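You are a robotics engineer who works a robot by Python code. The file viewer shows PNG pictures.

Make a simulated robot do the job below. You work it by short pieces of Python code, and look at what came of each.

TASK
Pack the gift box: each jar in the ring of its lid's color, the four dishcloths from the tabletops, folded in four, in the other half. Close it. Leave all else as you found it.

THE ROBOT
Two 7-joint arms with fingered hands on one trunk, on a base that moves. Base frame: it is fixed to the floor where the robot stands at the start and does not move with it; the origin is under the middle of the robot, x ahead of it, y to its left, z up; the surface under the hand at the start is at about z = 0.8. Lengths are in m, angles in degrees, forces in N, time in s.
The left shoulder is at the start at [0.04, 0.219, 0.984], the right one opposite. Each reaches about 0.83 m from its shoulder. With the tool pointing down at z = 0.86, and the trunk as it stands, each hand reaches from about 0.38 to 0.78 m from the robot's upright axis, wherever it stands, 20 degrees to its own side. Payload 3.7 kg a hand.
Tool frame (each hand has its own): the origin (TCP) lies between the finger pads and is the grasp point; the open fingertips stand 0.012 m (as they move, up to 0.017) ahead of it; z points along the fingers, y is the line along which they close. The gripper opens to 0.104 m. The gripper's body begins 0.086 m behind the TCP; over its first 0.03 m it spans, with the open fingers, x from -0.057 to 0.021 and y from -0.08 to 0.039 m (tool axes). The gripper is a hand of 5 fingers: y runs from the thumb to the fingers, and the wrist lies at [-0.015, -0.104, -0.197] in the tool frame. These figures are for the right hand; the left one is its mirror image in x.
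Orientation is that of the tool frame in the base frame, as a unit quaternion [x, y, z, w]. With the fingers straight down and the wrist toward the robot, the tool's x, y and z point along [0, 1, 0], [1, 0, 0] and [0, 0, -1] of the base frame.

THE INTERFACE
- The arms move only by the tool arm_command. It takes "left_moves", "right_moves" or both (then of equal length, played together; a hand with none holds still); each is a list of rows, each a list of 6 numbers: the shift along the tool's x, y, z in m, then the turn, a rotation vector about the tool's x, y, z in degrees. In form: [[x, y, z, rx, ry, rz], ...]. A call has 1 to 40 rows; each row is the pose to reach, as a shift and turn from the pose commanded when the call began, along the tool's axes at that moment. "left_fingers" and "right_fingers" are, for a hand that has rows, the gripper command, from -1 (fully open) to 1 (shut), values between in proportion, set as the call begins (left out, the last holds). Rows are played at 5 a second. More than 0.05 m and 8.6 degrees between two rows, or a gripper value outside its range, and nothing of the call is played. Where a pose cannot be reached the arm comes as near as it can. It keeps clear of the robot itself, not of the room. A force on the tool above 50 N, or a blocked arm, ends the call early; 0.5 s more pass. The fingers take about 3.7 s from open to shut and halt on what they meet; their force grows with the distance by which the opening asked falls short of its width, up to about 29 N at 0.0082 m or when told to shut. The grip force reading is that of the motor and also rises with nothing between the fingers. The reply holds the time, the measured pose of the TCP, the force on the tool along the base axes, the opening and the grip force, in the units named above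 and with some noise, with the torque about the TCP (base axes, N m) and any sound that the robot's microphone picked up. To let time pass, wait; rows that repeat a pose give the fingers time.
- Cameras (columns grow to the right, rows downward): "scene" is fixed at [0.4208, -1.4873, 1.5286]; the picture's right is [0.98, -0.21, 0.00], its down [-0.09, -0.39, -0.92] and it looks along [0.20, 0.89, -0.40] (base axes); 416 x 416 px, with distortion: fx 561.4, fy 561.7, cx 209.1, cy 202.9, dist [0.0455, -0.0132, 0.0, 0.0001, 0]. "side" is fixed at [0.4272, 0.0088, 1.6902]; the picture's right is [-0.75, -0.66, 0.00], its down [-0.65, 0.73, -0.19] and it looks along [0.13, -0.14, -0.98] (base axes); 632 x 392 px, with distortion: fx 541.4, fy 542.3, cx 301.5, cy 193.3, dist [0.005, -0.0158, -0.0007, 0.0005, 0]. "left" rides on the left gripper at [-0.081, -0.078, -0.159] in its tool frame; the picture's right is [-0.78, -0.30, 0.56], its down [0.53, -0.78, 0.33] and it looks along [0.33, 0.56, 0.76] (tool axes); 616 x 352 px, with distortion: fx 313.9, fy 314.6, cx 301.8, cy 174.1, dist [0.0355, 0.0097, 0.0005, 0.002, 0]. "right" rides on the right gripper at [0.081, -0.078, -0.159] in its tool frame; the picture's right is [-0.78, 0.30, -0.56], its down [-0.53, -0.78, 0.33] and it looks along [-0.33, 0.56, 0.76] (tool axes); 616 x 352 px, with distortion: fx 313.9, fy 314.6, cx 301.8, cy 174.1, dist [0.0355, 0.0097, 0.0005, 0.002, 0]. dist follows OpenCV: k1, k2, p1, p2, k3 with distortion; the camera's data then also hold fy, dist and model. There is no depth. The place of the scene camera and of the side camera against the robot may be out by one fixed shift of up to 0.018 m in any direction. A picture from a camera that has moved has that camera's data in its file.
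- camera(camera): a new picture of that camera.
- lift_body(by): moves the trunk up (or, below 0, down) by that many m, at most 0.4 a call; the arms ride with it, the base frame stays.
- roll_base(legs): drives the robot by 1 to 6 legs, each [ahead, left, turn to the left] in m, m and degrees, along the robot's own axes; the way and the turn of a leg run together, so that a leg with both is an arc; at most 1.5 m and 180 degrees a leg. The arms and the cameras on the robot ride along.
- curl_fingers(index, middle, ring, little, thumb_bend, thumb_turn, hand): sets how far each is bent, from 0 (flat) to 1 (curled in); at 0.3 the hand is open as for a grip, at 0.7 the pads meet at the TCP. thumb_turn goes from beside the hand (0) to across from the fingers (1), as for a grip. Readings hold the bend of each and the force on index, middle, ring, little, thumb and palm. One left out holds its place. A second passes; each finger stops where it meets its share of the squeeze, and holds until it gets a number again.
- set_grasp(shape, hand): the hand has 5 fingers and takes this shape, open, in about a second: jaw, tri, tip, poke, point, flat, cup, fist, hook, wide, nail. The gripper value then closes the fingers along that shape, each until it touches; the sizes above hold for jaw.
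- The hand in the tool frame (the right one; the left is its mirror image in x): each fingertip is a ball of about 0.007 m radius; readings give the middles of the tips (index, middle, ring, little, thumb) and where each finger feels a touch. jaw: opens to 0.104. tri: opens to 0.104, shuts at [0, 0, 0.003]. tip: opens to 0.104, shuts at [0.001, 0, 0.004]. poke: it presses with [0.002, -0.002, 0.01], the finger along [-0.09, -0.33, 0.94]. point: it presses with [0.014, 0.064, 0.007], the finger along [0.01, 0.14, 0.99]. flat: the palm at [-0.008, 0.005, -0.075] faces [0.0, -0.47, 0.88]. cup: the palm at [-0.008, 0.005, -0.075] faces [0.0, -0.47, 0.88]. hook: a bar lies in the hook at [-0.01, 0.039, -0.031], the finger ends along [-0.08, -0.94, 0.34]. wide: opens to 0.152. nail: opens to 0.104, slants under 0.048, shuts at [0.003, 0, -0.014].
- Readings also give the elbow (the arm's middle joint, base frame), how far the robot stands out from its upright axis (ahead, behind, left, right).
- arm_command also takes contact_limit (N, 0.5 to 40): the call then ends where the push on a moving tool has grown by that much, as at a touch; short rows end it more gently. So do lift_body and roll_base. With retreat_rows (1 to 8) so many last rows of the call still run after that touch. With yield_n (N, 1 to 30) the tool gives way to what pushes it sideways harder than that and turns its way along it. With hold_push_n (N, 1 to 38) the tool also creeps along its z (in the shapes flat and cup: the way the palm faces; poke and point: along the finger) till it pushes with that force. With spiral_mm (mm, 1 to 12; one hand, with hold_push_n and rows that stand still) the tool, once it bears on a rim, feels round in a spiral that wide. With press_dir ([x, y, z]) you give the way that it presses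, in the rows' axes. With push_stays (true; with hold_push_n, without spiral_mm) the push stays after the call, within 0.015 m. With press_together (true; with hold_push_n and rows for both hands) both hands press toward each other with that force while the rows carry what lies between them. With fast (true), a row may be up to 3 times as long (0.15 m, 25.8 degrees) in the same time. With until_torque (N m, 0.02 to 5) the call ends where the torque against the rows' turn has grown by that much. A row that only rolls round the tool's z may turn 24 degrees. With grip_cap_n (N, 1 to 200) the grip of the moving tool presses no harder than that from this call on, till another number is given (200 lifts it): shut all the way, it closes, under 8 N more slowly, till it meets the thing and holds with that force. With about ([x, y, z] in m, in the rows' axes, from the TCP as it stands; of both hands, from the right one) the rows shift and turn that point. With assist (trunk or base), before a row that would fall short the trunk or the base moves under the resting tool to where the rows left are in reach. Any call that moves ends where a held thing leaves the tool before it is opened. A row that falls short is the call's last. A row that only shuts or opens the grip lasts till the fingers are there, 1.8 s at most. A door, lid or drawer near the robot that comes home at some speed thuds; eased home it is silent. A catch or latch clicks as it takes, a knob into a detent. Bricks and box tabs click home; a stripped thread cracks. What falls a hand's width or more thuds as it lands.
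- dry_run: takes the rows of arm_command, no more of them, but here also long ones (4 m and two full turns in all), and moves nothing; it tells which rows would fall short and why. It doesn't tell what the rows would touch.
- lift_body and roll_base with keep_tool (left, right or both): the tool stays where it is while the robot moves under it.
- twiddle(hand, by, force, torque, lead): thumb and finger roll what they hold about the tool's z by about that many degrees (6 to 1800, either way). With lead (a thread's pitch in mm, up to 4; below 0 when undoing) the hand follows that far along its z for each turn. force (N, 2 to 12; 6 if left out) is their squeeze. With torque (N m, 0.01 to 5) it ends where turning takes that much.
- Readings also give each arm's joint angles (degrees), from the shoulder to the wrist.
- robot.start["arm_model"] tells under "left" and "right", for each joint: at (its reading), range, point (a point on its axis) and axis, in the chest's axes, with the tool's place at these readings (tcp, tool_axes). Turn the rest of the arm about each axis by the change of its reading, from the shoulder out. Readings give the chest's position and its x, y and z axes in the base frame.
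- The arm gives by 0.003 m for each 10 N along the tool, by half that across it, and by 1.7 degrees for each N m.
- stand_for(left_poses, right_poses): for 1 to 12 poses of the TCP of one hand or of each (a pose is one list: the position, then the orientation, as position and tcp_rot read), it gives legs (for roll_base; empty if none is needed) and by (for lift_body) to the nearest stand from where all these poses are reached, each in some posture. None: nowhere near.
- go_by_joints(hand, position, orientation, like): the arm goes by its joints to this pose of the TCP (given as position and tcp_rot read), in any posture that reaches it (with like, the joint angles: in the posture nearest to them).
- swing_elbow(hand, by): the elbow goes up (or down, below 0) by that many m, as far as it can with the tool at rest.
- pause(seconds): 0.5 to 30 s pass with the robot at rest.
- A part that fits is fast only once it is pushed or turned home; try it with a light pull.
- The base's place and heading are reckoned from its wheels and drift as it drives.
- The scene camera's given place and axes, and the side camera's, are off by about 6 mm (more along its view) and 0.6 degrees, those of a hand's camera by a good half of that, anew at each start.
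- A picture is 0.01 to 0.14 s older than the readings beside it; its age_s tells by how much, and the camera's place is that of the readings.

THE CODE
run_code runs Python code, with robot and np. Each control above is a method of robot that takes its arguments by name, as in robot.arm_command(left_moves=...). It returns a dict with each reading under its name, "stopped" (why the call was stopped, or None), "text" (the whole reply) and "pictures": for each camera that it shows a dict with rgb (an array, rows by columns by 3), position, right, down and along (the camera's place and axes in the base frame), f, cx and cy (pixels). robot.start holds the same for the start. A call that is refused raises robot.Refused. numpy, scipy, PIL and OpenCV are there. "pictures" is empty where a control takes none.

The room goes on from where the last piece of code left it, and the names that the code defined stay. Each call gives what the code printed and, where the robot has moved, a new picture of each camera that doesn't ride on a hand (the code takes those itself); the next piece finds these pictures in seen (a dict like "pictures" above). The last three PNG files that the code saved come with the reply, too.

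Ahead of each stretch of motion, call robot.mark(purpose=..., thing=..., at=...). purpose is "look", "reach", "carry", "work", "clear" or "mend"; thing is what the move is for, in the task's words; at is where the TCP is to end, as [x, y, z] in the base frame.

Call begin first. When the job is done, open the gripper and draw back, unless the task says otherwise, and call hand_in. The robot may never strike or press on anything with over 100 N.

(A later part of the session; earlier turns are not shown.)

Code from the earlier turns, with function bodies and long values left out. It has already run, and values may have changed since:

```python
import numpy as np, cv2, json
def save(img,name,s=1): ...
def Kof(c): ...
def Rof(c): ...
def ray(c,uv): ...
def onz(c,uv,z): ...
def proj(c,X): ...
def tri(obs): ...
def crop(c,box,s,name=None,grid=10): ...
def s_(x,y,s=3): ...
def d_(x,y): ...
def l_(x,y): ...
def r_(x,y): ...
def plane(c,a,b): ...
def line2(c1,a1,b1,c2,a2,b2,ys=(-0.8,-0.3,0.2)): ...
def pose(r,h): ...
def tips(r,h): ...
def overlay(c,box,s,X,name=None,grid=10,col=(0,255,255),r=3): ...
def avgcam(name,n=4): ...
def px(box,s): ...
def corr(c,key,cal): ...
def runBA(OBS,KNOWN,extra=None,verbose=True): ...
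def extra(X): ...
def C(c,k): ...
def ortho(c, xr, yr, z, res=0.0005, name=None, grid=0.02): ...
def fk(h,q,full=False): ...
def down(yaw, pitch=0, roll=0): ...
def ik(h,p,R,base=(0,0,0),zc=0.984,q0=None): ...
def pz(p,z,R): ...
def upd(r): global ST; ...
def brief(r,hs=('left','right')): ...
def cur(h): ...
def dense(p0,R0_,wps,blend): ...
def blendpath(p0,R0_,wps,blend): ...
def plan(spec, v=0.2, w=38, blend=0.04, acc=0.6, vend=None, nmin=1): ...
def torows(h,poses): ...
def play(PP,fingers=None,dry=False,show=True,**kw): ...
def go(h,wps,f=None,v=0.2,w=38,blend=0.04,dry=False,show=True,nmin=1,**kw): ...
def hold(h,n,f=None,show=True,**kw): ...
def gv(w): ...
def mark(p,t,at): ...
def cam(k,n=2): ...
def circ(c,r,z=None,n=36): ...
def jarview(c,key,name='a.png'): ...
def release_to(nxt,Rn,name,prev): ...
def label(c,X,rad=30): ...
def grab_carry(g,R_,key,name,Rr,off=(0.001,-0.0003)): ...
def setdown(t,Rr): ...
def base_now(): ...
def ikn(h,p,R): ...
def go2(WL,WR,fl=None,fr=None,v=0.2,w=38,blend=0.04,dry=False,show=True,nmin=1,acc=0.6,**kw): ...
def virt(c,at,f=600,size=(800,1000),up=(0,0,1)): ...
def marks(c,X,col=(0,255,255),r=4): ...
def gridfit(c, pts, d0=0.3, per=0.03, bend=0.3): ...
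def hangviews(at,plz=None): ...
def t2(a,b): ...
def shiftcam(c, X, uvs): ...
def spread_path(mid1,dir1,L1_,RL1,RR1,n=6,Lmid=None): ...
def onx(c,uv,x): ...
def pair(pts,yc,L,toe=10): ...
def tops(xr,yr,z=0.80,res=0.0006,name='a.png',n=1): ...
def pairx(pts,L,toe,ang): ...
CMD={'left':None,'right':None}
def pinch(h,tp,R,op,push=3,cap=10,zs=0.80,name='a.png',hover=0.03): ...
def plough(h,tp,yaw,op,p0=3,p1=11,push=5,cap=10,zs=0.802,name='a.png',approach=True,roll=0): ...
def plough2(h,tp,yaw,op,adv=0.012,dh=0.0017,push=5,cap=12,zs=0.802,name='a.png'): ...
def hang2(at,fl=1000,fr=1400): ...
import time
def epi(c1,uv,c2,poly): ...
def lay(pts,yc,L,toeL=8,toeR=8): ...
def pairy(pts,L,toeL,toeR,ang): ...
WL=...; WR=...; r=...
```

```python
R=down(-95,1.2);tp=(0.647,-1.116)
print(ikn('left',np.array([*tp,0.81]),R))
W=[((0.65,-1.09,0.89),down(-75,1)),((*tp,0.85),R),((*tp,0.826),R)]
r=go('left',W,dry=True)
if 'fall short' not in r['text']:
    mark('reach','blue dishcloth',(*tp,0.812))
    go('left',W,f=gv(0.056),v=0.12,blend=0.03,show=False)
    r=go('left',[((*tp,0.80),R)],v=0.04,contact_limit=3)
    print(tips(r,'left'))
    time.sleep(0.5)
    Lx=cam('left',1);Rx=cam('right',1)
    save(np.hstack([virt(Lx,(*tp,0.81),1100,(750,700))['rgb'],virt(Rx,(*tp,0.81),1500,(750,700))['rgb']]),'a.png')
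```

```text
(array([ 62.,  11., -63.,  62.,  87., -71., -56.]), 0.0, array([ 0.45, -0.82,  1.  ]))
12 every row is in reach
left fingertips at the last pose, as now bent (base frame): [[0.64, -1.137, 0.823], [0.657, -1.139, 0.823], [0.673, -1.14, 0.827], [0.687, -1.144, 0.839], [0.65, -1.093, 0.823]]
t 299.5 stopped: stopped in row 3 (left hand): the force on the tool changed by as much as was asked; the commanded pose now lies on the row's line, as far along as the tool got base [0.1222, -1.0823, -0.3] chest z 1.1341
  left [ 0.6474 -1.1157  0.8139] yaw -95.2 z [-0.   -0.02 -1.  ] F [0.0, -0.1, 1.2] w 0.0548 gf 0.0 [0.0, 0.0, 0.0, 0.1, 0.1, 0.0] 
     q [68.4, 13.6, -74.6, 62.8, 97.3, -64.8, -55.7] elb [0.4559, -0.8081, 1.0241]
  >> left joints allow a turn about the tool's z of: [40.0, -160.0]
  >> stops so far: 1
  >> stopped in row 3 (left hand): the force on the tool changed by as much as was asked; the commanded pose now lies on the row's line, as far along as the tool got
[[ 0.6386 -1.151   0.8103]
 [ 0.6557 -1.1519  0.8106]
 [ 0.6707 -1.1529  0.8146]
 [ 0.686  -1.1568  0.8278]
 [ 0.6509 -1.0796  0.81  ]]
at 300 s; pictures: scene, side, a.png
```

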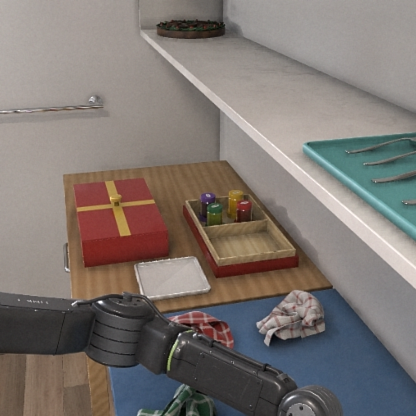

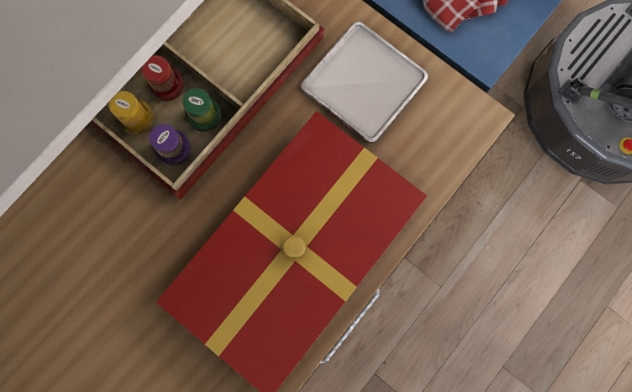

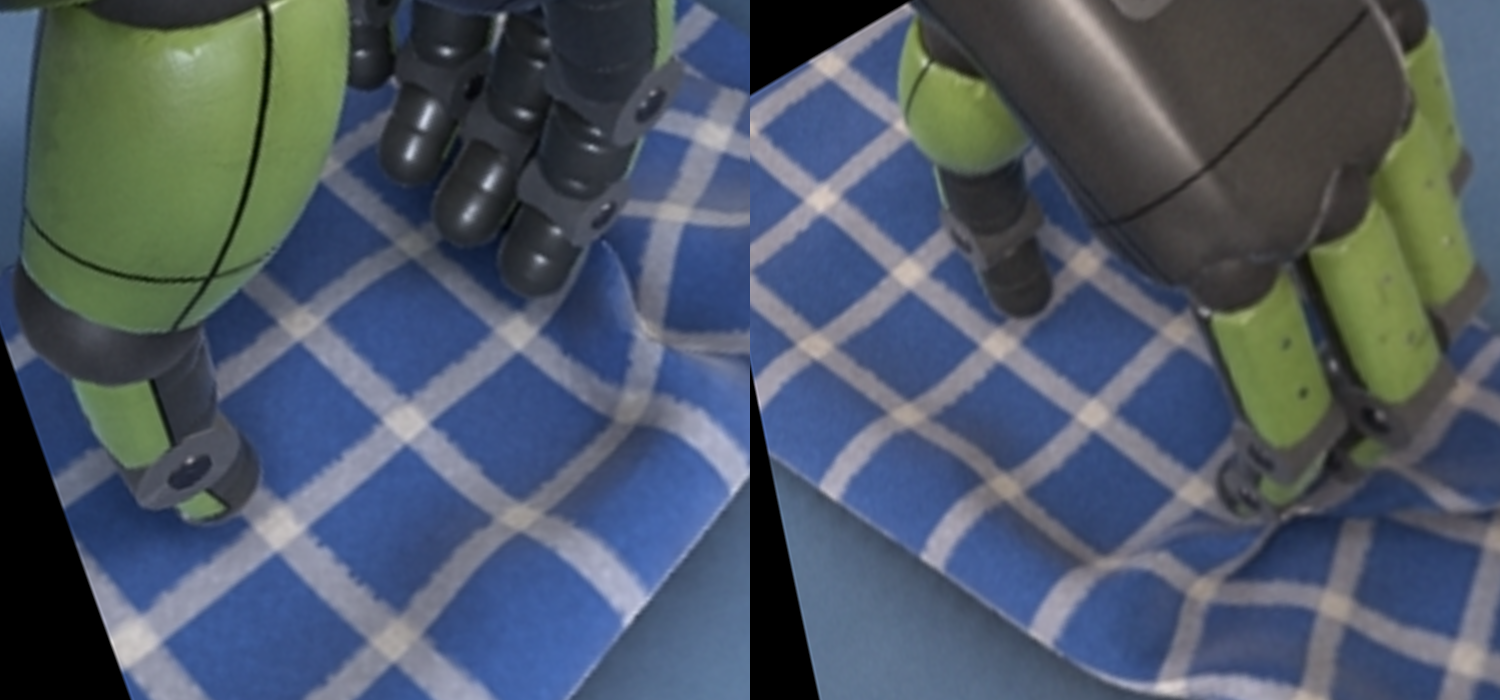

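```python
mark('work','blue dishcloth',(*tp,0.812))
r=hold('left',3,hold_push_n=7);CMD['left']=None
print(tips(r,'left')[[0,1,4]])
r=hold('left',11,f=1,hold_push_n=7,grip_cap_n=12);CMD['left']=None
print(tips(r,'left')[[0,1,4]],r['left_fingertips'])
Lx=cam('left',1);Rx=cam('right',1)
save(np.hstack([virt(Lx,(*tp,0.81),1100,(750,700))['rgb'],virt(Rx,(*tp,0.81),1500,(750,700))['rgb']]),'a.png')
```

```text
t 300.4 stopped: None base [0.1222, -1.0823, -0.3] chest z 1.1342
  left [ 0.6474 -1.1157  0.8135] yaw -95.2 z [ 0.   -0.01 -1.  ] F [-1.2, -0.1, 6.2] w 0.0558 gf 0.1 [0.0, 0.0, 0.1, 0.0, 0.0, 0.1] 
     q [68.3, 13.5, -74.6, 62.6, 97.2, -64.9, -55.7] elb [0.4559, -0.8091, 1.0239]
  >> left joints allow a turn about the tool's z of: [40.0, -160.0]
  >> stops so far: 1
[[ 0.6386 -1.151   0.8098]
 [ 0.6557 -1.1518  0.8101]
 [ 0.6509 -1.0796  0.8098]]
t 305.4 stopped: None base [0.1222, -1.0823, -0.3] chest z 1.1342
  left [ 0.648  -1.1158  0.8127] yaw -95.0 z [ 0.   -0.02 -1.  ] F [0.1, 0.5, 5.6] w 0.0013 gf 11.9 [0.1, 0.1, 0.0, 0.1, 0.0, 0.0] 
     q [68.1, 13.6, -74.3, 62.6, 97.1, -64.7, -56.0] elb [0.455, -0.8079, 1.0229]
  >> left joints allow a turn about the tool's z of: [40.0, -160.0]
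  >> stops so far: 1
[[ 0.6433 -1.1132  0.8096]
 [ 0.6582 -1.1154  0.81  ]
 [ 0.6494 -1.0986  0.8107]] [[-0.0049, -0.0022, 0.003], [0.0101, -0.0014, 0.0027], [0.0269, 0.0002, 0.0002], [0.0419, 0.0017, -0.0124], [-0.0001, -0.0173, 0.0016]]
at 305 s; pictures: scene, side, a.png
```

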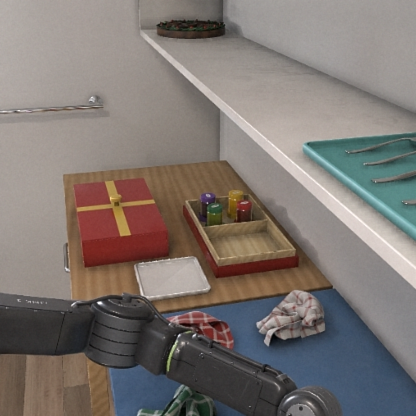

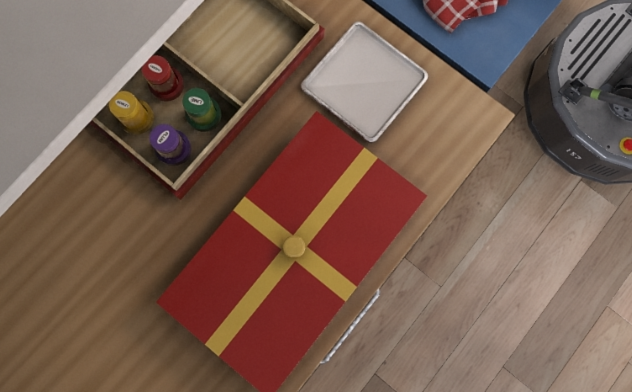

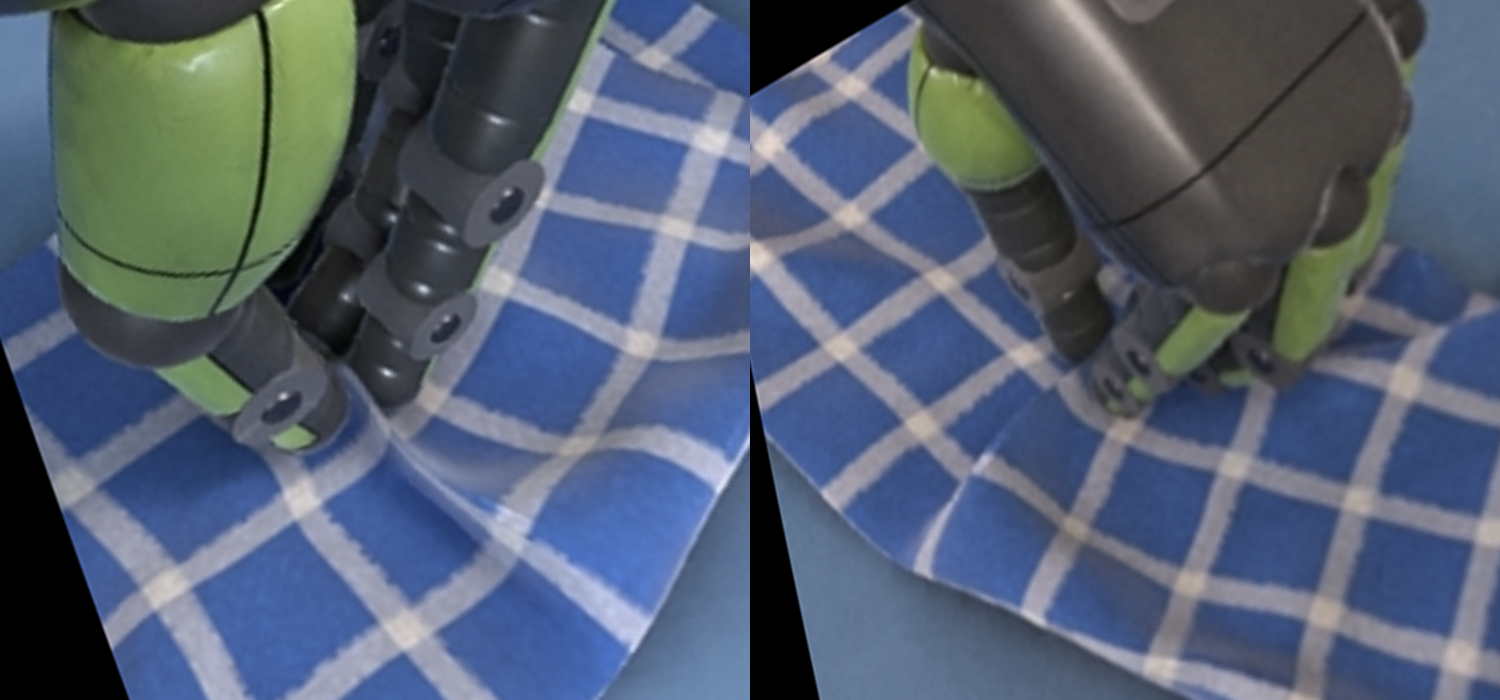

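```python
Lx,Rx=tops((0.54,0.76),(-1.29,-0.95),0.806,0.00045,n=2)
save(np.hstack([virt(Lx,(0.63,-1.108,0.81),2600,(750,700))['rgb'],virt(Rx,(0.63,-1.108,0.81),3500,(750,700))['rgb']]),'b.png')
```

```text
at 305 s; pictures: a.png, b.png
```

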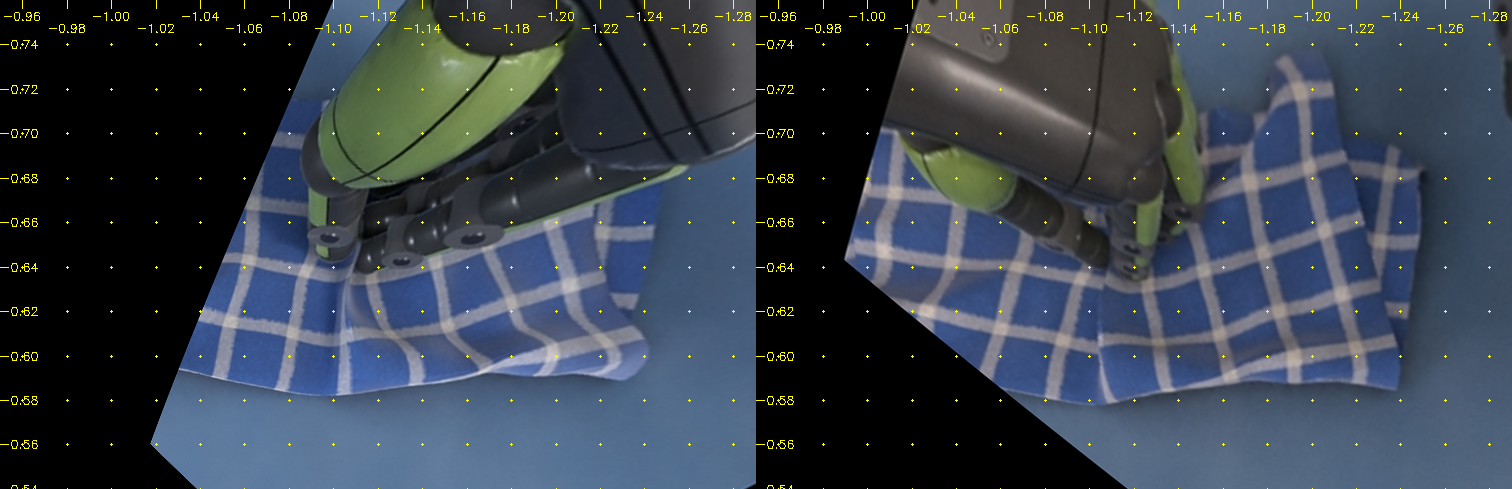

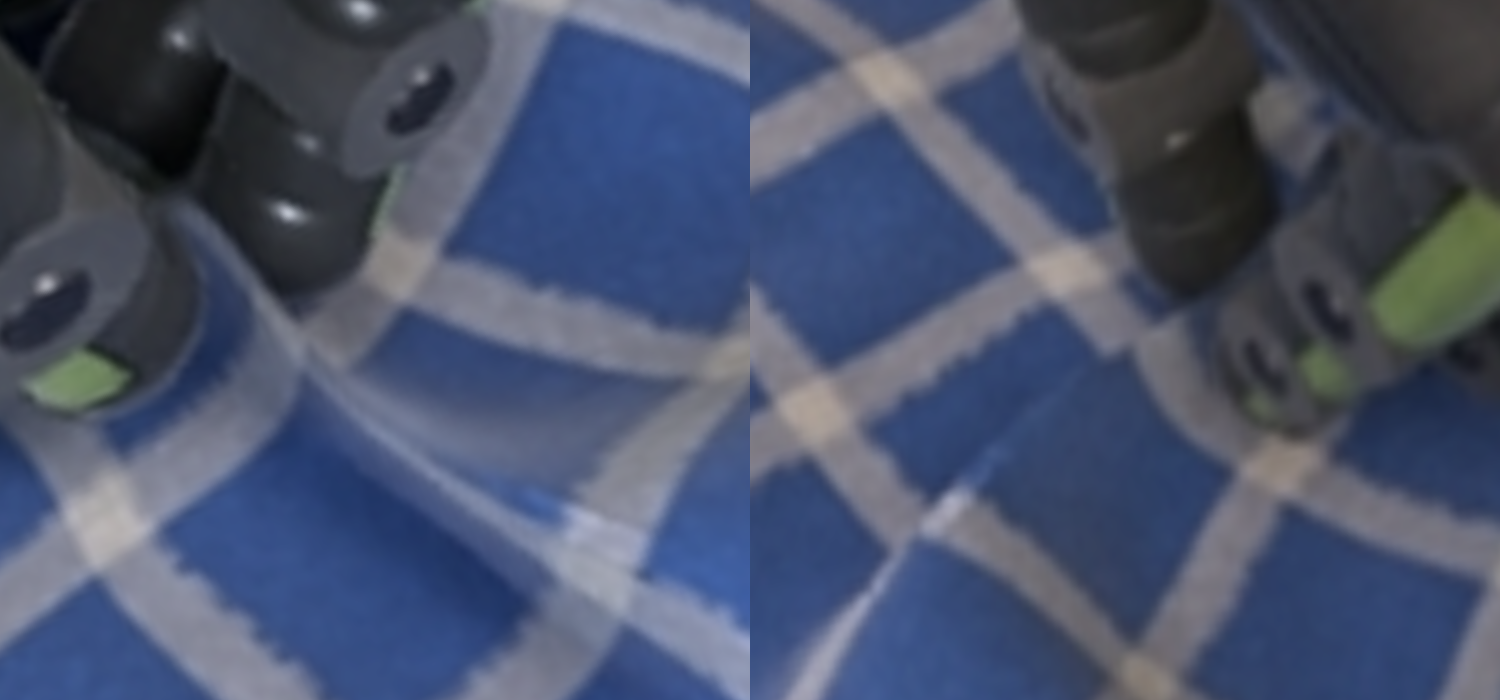

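```python
mark('mend','blue dishcloth',(0.70,-1.0,0.87))
p,R=cur('left')
go('left',[(p+[0,0,0.004],R)],f=gv(0.04),nmin=4,show=False)
WL=[(p+[0,0.005,0.04],R),((0.695,-1.0,0.885),down(-20,-2))]
WR=[((0.64,-1.25,0.93),down(8,-1)),((0.69,-1.225,0.895),down(5,-2))]
r=go2(WL,WR,fl=gv(0.04),fr=gv(0.04),v=0.12)
time.sleep(1)
Lx,Rx=tops((0.54,0.78),(-1.29,-0.95),0.805,0.00045,n=2)
```

```text
t 307.7 stopped: stopped in row 3 (left hand): the held thing left the tool; the commanded pose is now the measured one base [0.1222, -1.0823, -0.3] chest z 1.134
  left [ 0.6507 -1.106   0.8466] yaw -93.6 z [ 0.   -0.02 -1.  ] F [0.3, 0.0, 0.2] w 0.0399 gf 0.1 [0.0, 0.0, 0.0, 0.0, 0.0, 0.1] 
     q [70.6, 16.0, -72.8, 66.6, 97.1, -66.9, -51.5] elb [0.4568, -0.7951, 1.0371]
  right [ 0.6364 -1.2526  0.9307] yaw 8.8 z [-0.02 -0.   -1.  ] F [-0.7, -0.2, 0.2] w 0.0383 gf 0.0 [0.1, 0.1, 0.0, 0.1, 0.0, 0.0] 
     q [114.6, 44.5, -122.2, 111.8, -114.4, 52.4, -110.7] elb [0.3811, -1.5119, 1.224]
  >> left joints allow a turn about the tool's z of: [40.0, -160.0]
  >> right joints allow a turn about the tool's z of: [320.0, -30.0]
  >> stops so far: 1
  >> stopped in row 3 (left hand): the held thing left the tool; the commanded pose is now the measured one
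at 308 s; pictures: scene, side, a.png
```

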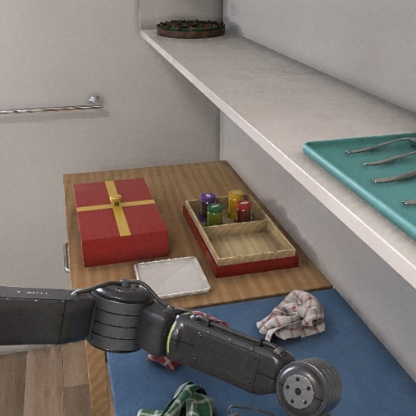

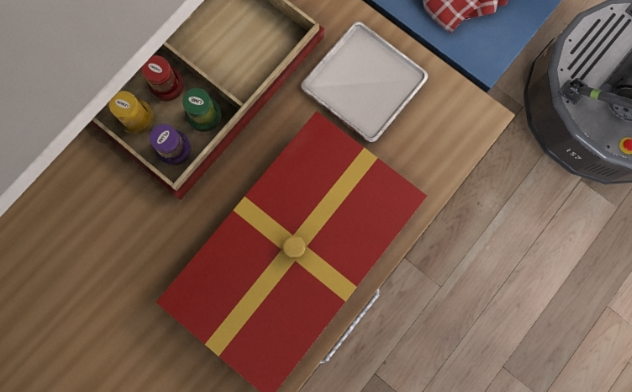

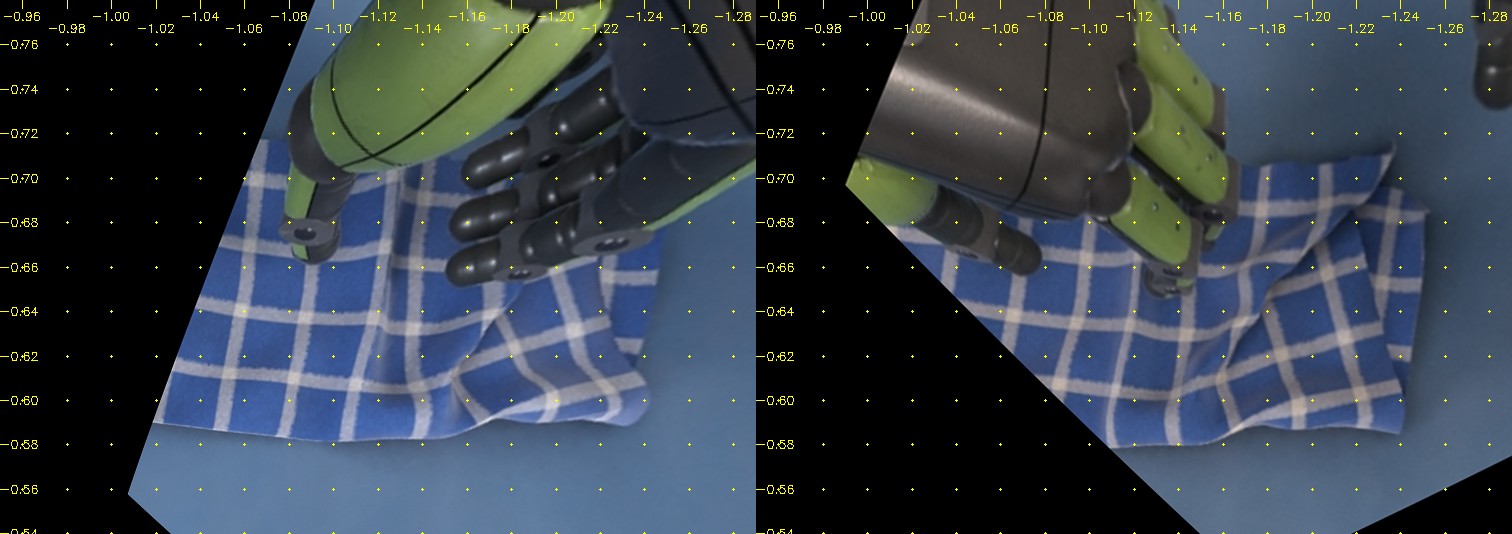

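```python
Sx=cam('scene',3);Dx=cam('side',3)
save(np.hstack([ortho(Sx,(0.36,0.56),(-1.0,-0.40),0.80,0.0008,None,0.04)]),'a.png')
save(np.hstack([ortho(Dx,(0.36,0.56),(-0.8,-0.40),0.80,0.0006,None,0.04)]),'b.png')
save(cv2.resize(Sx['rgb'][280:416,50:260],None,fx=5,fy=5,interpolation=cv2.INTER_CUBIC),'c.png')
```

```text
at 308 s; pictures: a.png, b.png, c.png
```

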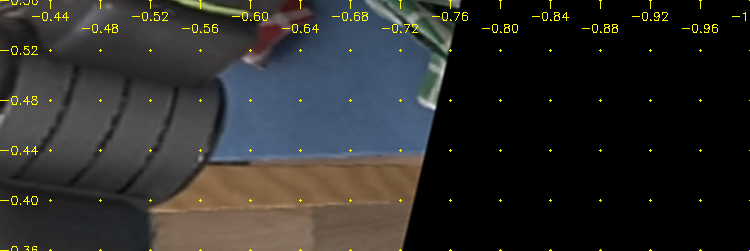

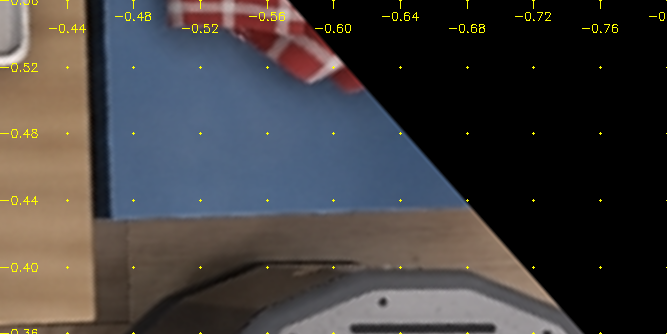

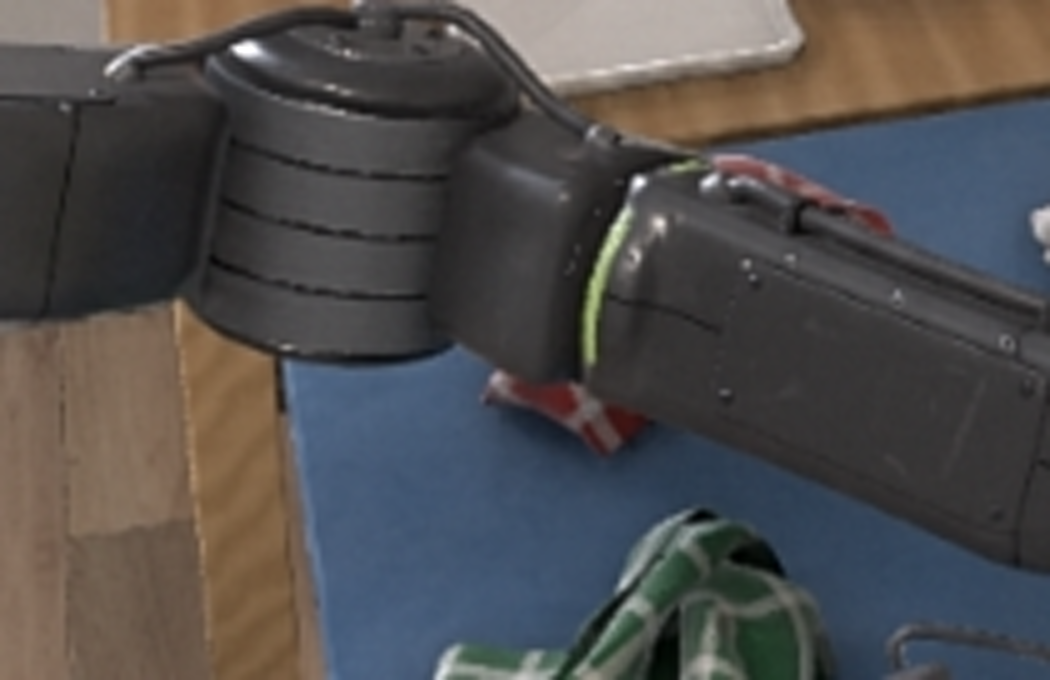

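```python
R=down(-95,1.8);tp=(0.600,-0.994)
mark('mend','blue dishcloth',(*tp,0.812))
r=go2([((0.62,-1.04,0.855),R),((*tp,0.836),R)],[((0.62,-1.28,0.96),down(12,0)),((0.60,-1.30,0.99),down(15,0))],fl=gv(0.038),v=0.12)
time.sleep(0.5)
Lx,Rx=tops((0.54,0.76),(-1.14,-0.92),0.804,0.0003,n=2)
```

```text
t 309.5 stopped: None base [0.1222, -1.0823, -0.3] chest z 1.1339
  left [ 0.6    -0.9937  0.8364] yaw -95.0 z [-0.   -0.04 -1.  ] F [0.0, 0.0, 0.2] w 0.0393 gf 0.0 [0.0, 0.0, 0.1, 0.0, 0.0, 0.0] 
     q [64.4, 37.2, -70.3, 86.7, 100.7, -67.5, -55.1] elb [0.404, -0.6871, 1.0269]
  right [ 0.6003 -1.2995  0.9898] yaw 15.0 z [ 0. -0. -1.] F [-0.2, 0.0, -0.5] w 0.0383 gf 0.1 [0.0, 0.1, 0.0, 0.0, 0.1, 0.0] 
     q [124.4, 58.7, -121.0, 118.9, -103.6, 54.3, -129.6] elb [0.314, -1.5639, 1.228]
  >> left joints allow a turn about the tool's z of: [130.0, -200.0]
  >> right joints allow a turn about the tool's z of: [330.0, -20.0]
  >> stops so far: 1
at 310 s; pictures: scene, side, a.png
```

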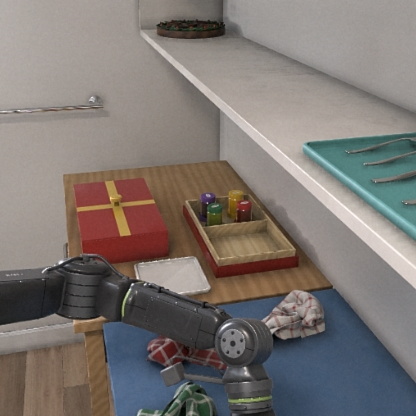

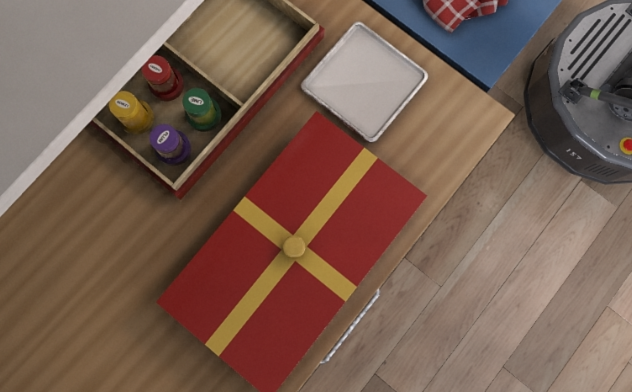

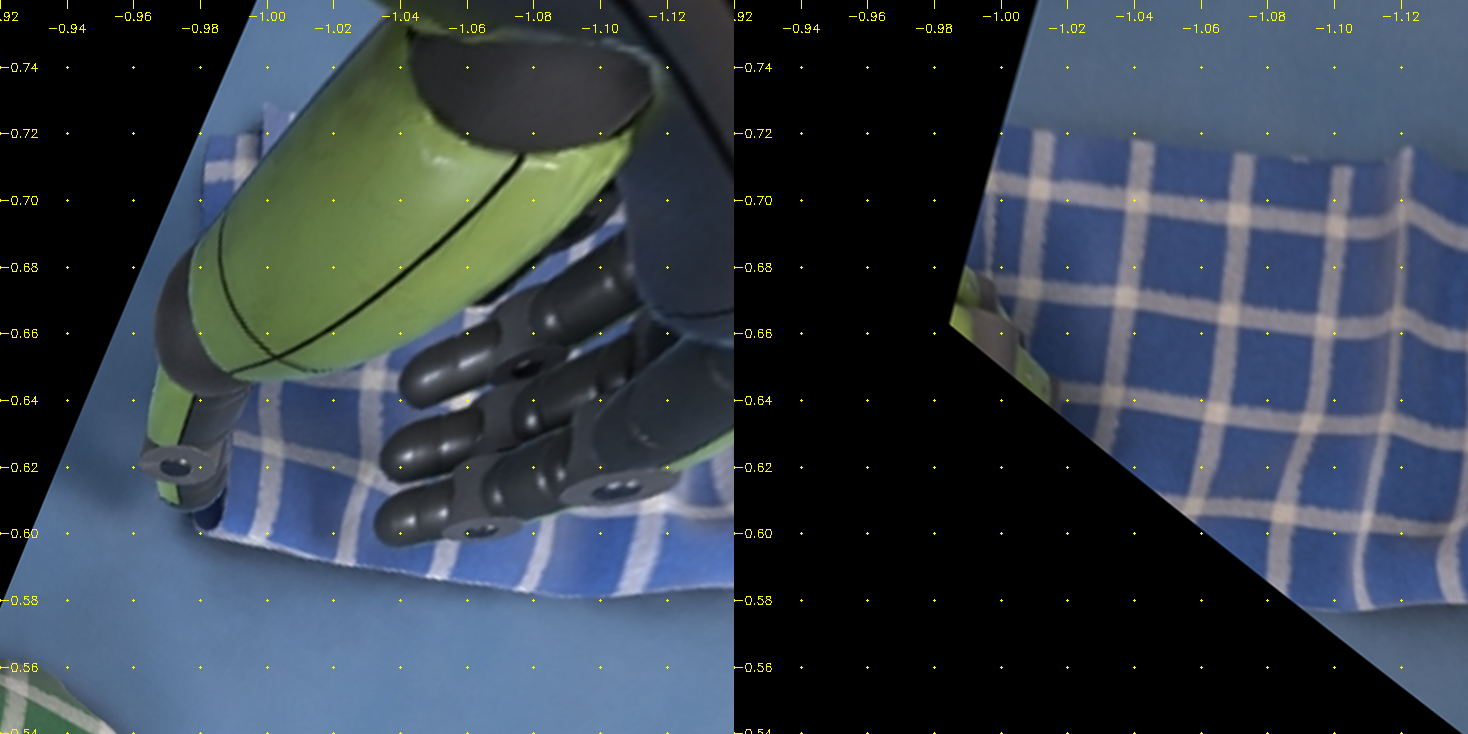

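```python
R=down(-98,2.2);tp=(0.605,-0.996)
go('left',[((*tp,0.825),R)],v=0.06,show=False)
r=go('left',[((*tp,0.80),R)],v=0.04,contact_limit=2.5,show=False)
print(r['left_position'],tips(r,'left')[[0,1,4]])
ca=cam('left',1)
r=hold('left',8,f=1,hold_push_n=3,grip_cap_n=10);CMD['left']=None
print(r['left_fingertips'])
cb=cam('left',1)
save(np.hstack([virt(ca,(*tp,0.81),1800,(750,700))['rgb'],virt(cb,(*tp,0.81),1800,(750,700))['rgb']]),'a.png')
```

```text
[0.6049, -0.9961, 0.8133] [[ 0.5954 -1.0211  0.8107]
 [ 0.6124 -1.0234  0.8094]
 [ 0.6085 -0.9674  0.809 ]]
t 315.4 stopped: None base [0.1222, -1.0823, -0.3] chest z 1.1339
  left [ 0.605  -0.9961  0.8141] yaw -97.9 z [-0.   -0.03 -1.  ] F [0.0, -1.3, 2.5] w 0.0 gf 9.7 [0.0, 0.0, 0.0, 0.1, 0.0, 0.0] 
     q [62.7, 34.7, -70.2, 81.8, 100.9, -68.5, -61.0] elb [0.4079, -0.6989, 1.0162]
  >> left joints allow a turn about the tool's z of: [120.0, -210.0]
  >> stops so far: 1
[[-0.0074, 0.0021, 0.0041], [0.0106, 0.0022, 0.0039], [0.0265, -0.0015, 0.0], [0.0423, 0.0021, -0.0122], [0.0003, -0.0103, 0.0032]]
at 315 s; pictures: scene, side, a.png
```

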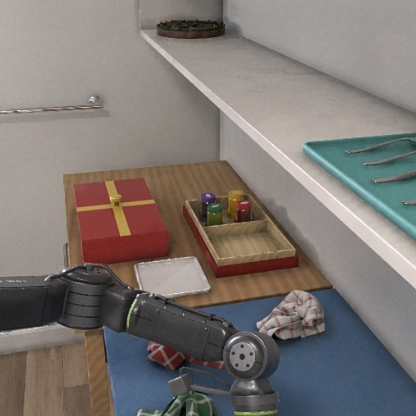

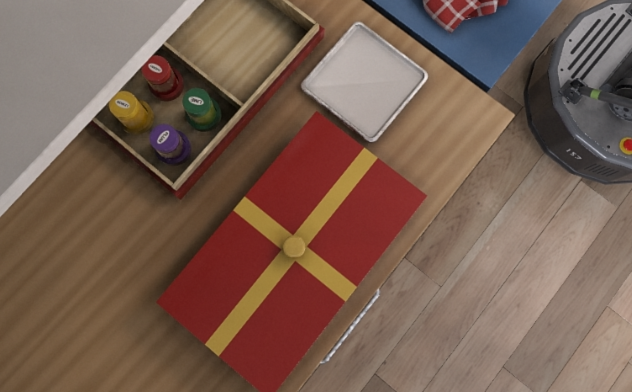

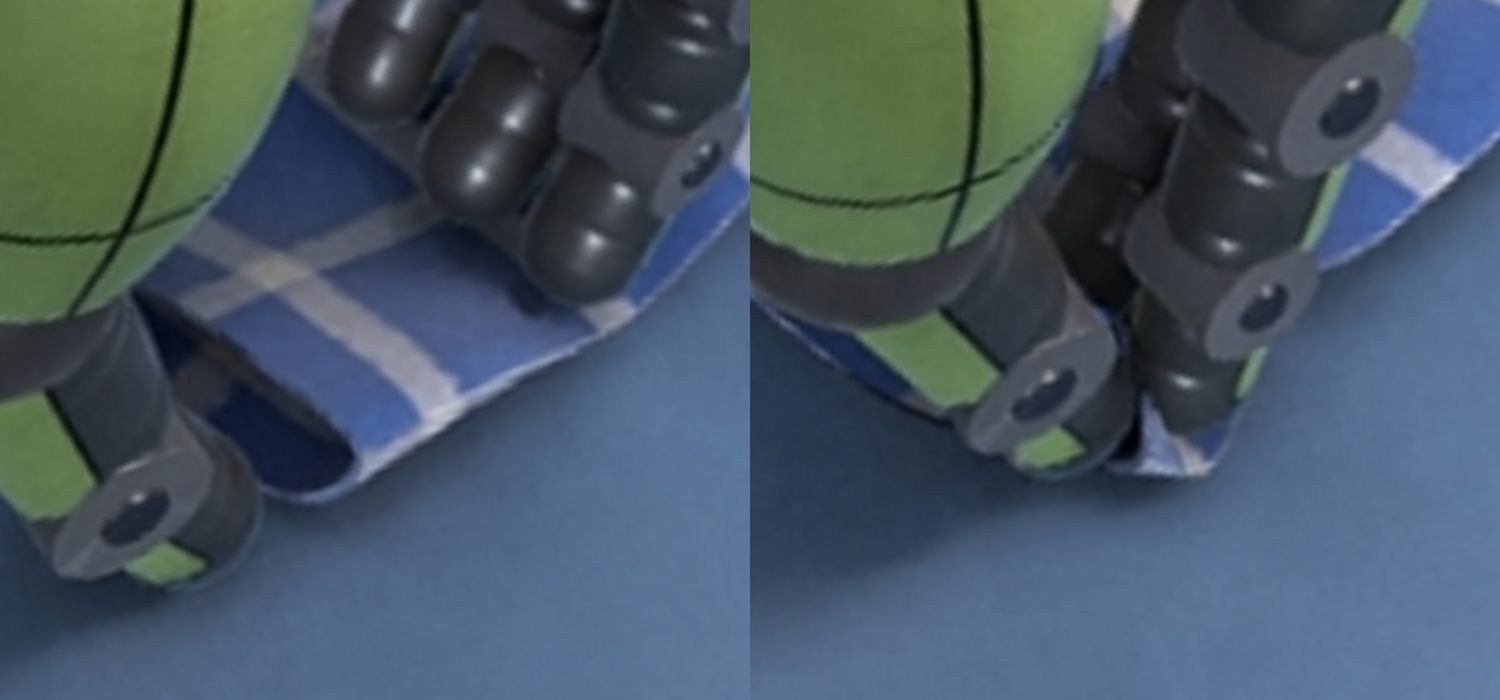

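```python
p,R=cur('left')
go('left',[((p[0],p[1],0.819),R)],v=0.04,show=False)
r=upd(robot.roll_base(legs=[[-0.13,-0.04,0]],keep_tool='left'));CMD['left']=CMD['right']=None;brief(r,('left','right'))
def arcpt(a,a0=187,r_=0.205,p0=(0.605,-0.996)):
    a=np.radians(a);a0=np.radians(a0);return (p0[0]+r_*(np.sin(a)-np.sin(a0)),p0[1]-r_*(np.cos(a)-np.cos(a0)),0.819)
W=[(arcpt(a),down(-98+(a-187)*0.9,2)) for a in (197,207,217,227)]
W2=[(arcpt(a),down(-98+(a-187)*0.9,2)) for a in (237,247,257,267)]
print([np.round(w[0],3) for w in W+W2])
r=go('left',W+W2,dry=True,v=0.06)
mark('mend','blue dishcloth',W2[-1][0])
r=go('left',W,v=0.07,blend=0.015)
time.sleep(1)
Lx,Rx=tops((0.42,0.78),(-1.32,-0.92),0.804,0.00053,n=1)
```

```text
t 319.6 stopped: None base [0.0095, -1.1201, -0.3] chest z 1.134
  left [ 0.6057 -0.9965  0.8175] yaw -97.9 z [-0.01 -0.04 -1.  ] F [-0.4, -0.2, -0.2] w 0.0 gf 9.5 [0.0, 0.1, 0.0, 0.1, 0.0, 0.0] 
     q [72.0, 15.4, -65.9, 32.0, 104.2, -82.1, -88.3] elb [0.347, -0.8331, 1.0461]
  right [ 0.4864 -1.3351  0.9894] yaw 14.8 z [ 0. -0. -1.] F [0.0, -0.2, 0.0] w 0.0383 gf 0.1 [0.0, 0.0, 0.0, 0.0, 0.0, 0.0] 
     q [124.5, 58.7, -121.1, 119.0, -103.6, 54.3, -129.5] elb [0.1999, -1.599, 1.2281]
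  >> stops so far: 1
  >> cut short: leg 1
[array([ 0.57 , -1.003,  0.819]), array([ 0.537, -1.017,  0.819]), array([ 0.507, -1.036,  0.819]), array([ 0.48 , -1.06 ,  0.819]), array([ 0.458, -1.088,  0.819]), array([ 0.441, -1.119,  0.819]), array([ 0.43 , -1.153,  0.819]), array([ 0.425, -1.189,  0.819])]
25 every row is in reach
left fingertips at the last pose, as now bent (base frame): [[0.424, -1.196, 0.815], [0.432, -1.18, 0.815], [0.436, -1.164, 0.819], [0.445, -1.152, 0.831], [0.417, -1.185, 0.816]]
t 322.1 stopped: None base [0.0095, -1.1201, -0.3] chest z 1.1335
  left [ 0.4798 -1.06    0.8194] yaw -61.9 z [ 0.02 -0.03 -1.  ] F [0.2, -1.0, -1.0] w 0.0 gf 10.4 [0.0, 0.1, 0.0, 0.0, 0.0, 0.0] 
     q [59.8, 39.7, -72.7, 103.0, 68.9, -53.1, -2.8] elb [0.2739, -0.7109, 1.01]
  >> left joints allow a turn about the tool's z of: [170.0, -160.0]
  >> stops so far: 1
at 322 s; pictures: scene, side, a.png
```

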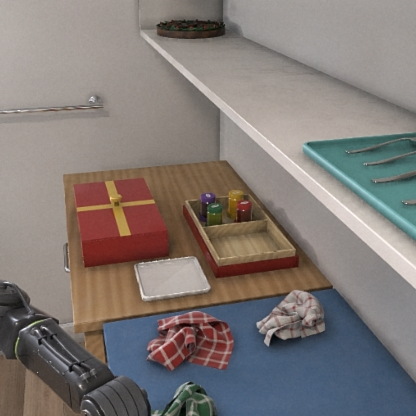

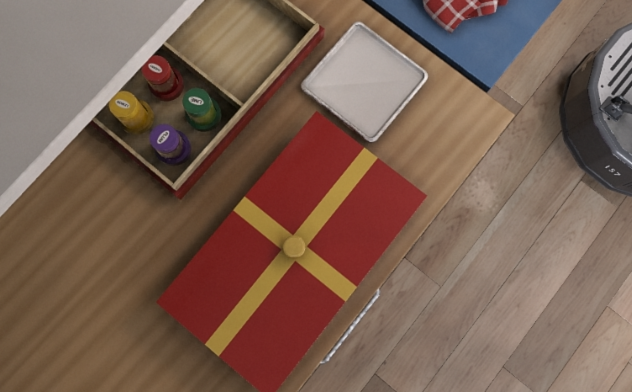

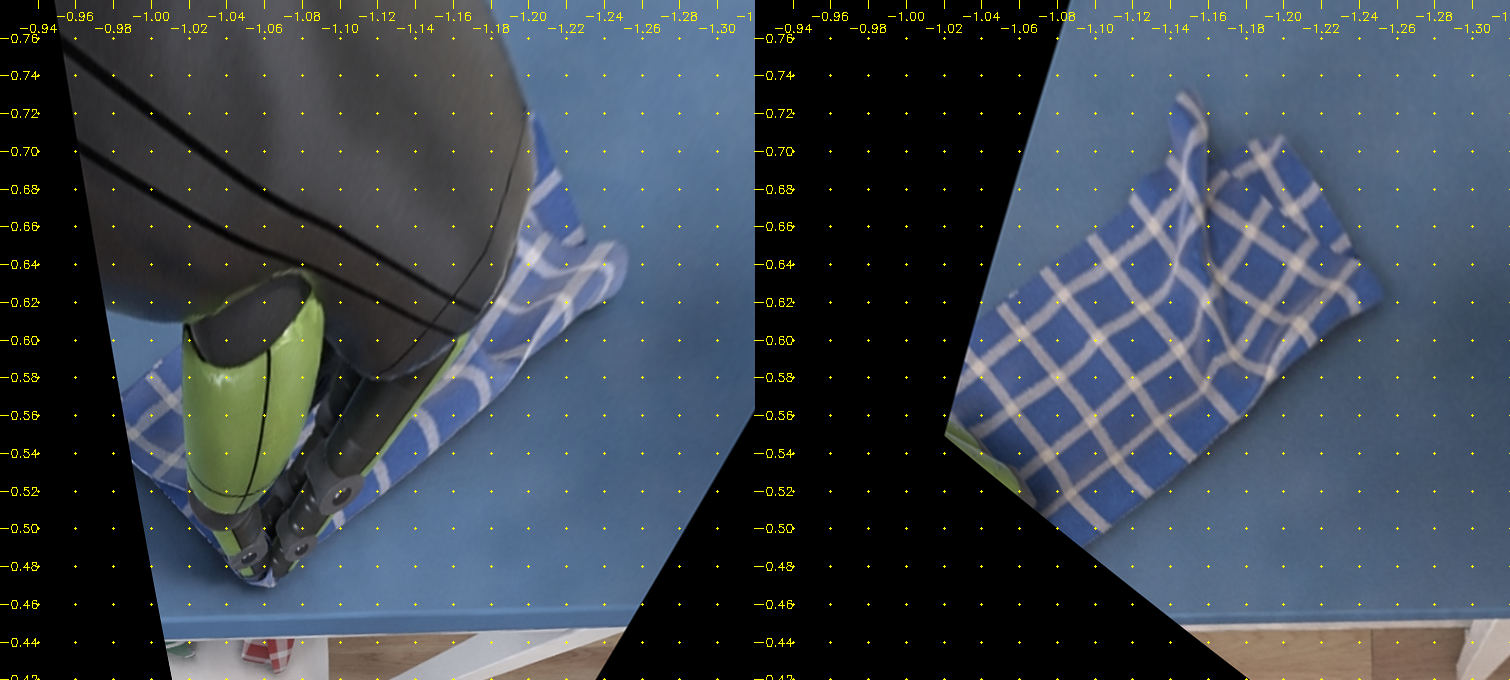

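```python
W2=[((0.461,-1.088,0.819),down(-52,2)),((0.447,-1.12,0.818),down(-42,2)),((0.439,-1.153,0.817),down(-32,2)),((0.436,-1.187,0.816),down(-24,2)),((0.437,-1.213,0.815),down(-18,2))]
r=go('left',W2,v=0.07,blend=0.015)
time.sleep(1)
Lx,Rx=tops((0.38,0.74),(-1.32,-0.98),0.804,0.00045,n=1)
```

```text
t 325.1 stopped: None base [0.0095, -1.1202, -0.3] chest z 1.1341
  left [ 0.4365 -1.2142  0.8156] yaw -18.0 z [ 0.03 -0.01 -1.  ] F [0.7, -2.5, -1.9] w 0.0 gf 10.2 [0.1, 0.0, 0.0, 0.1, 0.0, 0.1] 
     q [52.8, 7.2, -76.2, 103.7, 18.7, -89.1, 64.9] elb [0.3051, -0.879, 0.9469]
  >> left joints allow a turn about the tool's z of: [170.0, -40.0]
  >> stops so far: 1
at 325 s; pictures: scene, side, a.png
```

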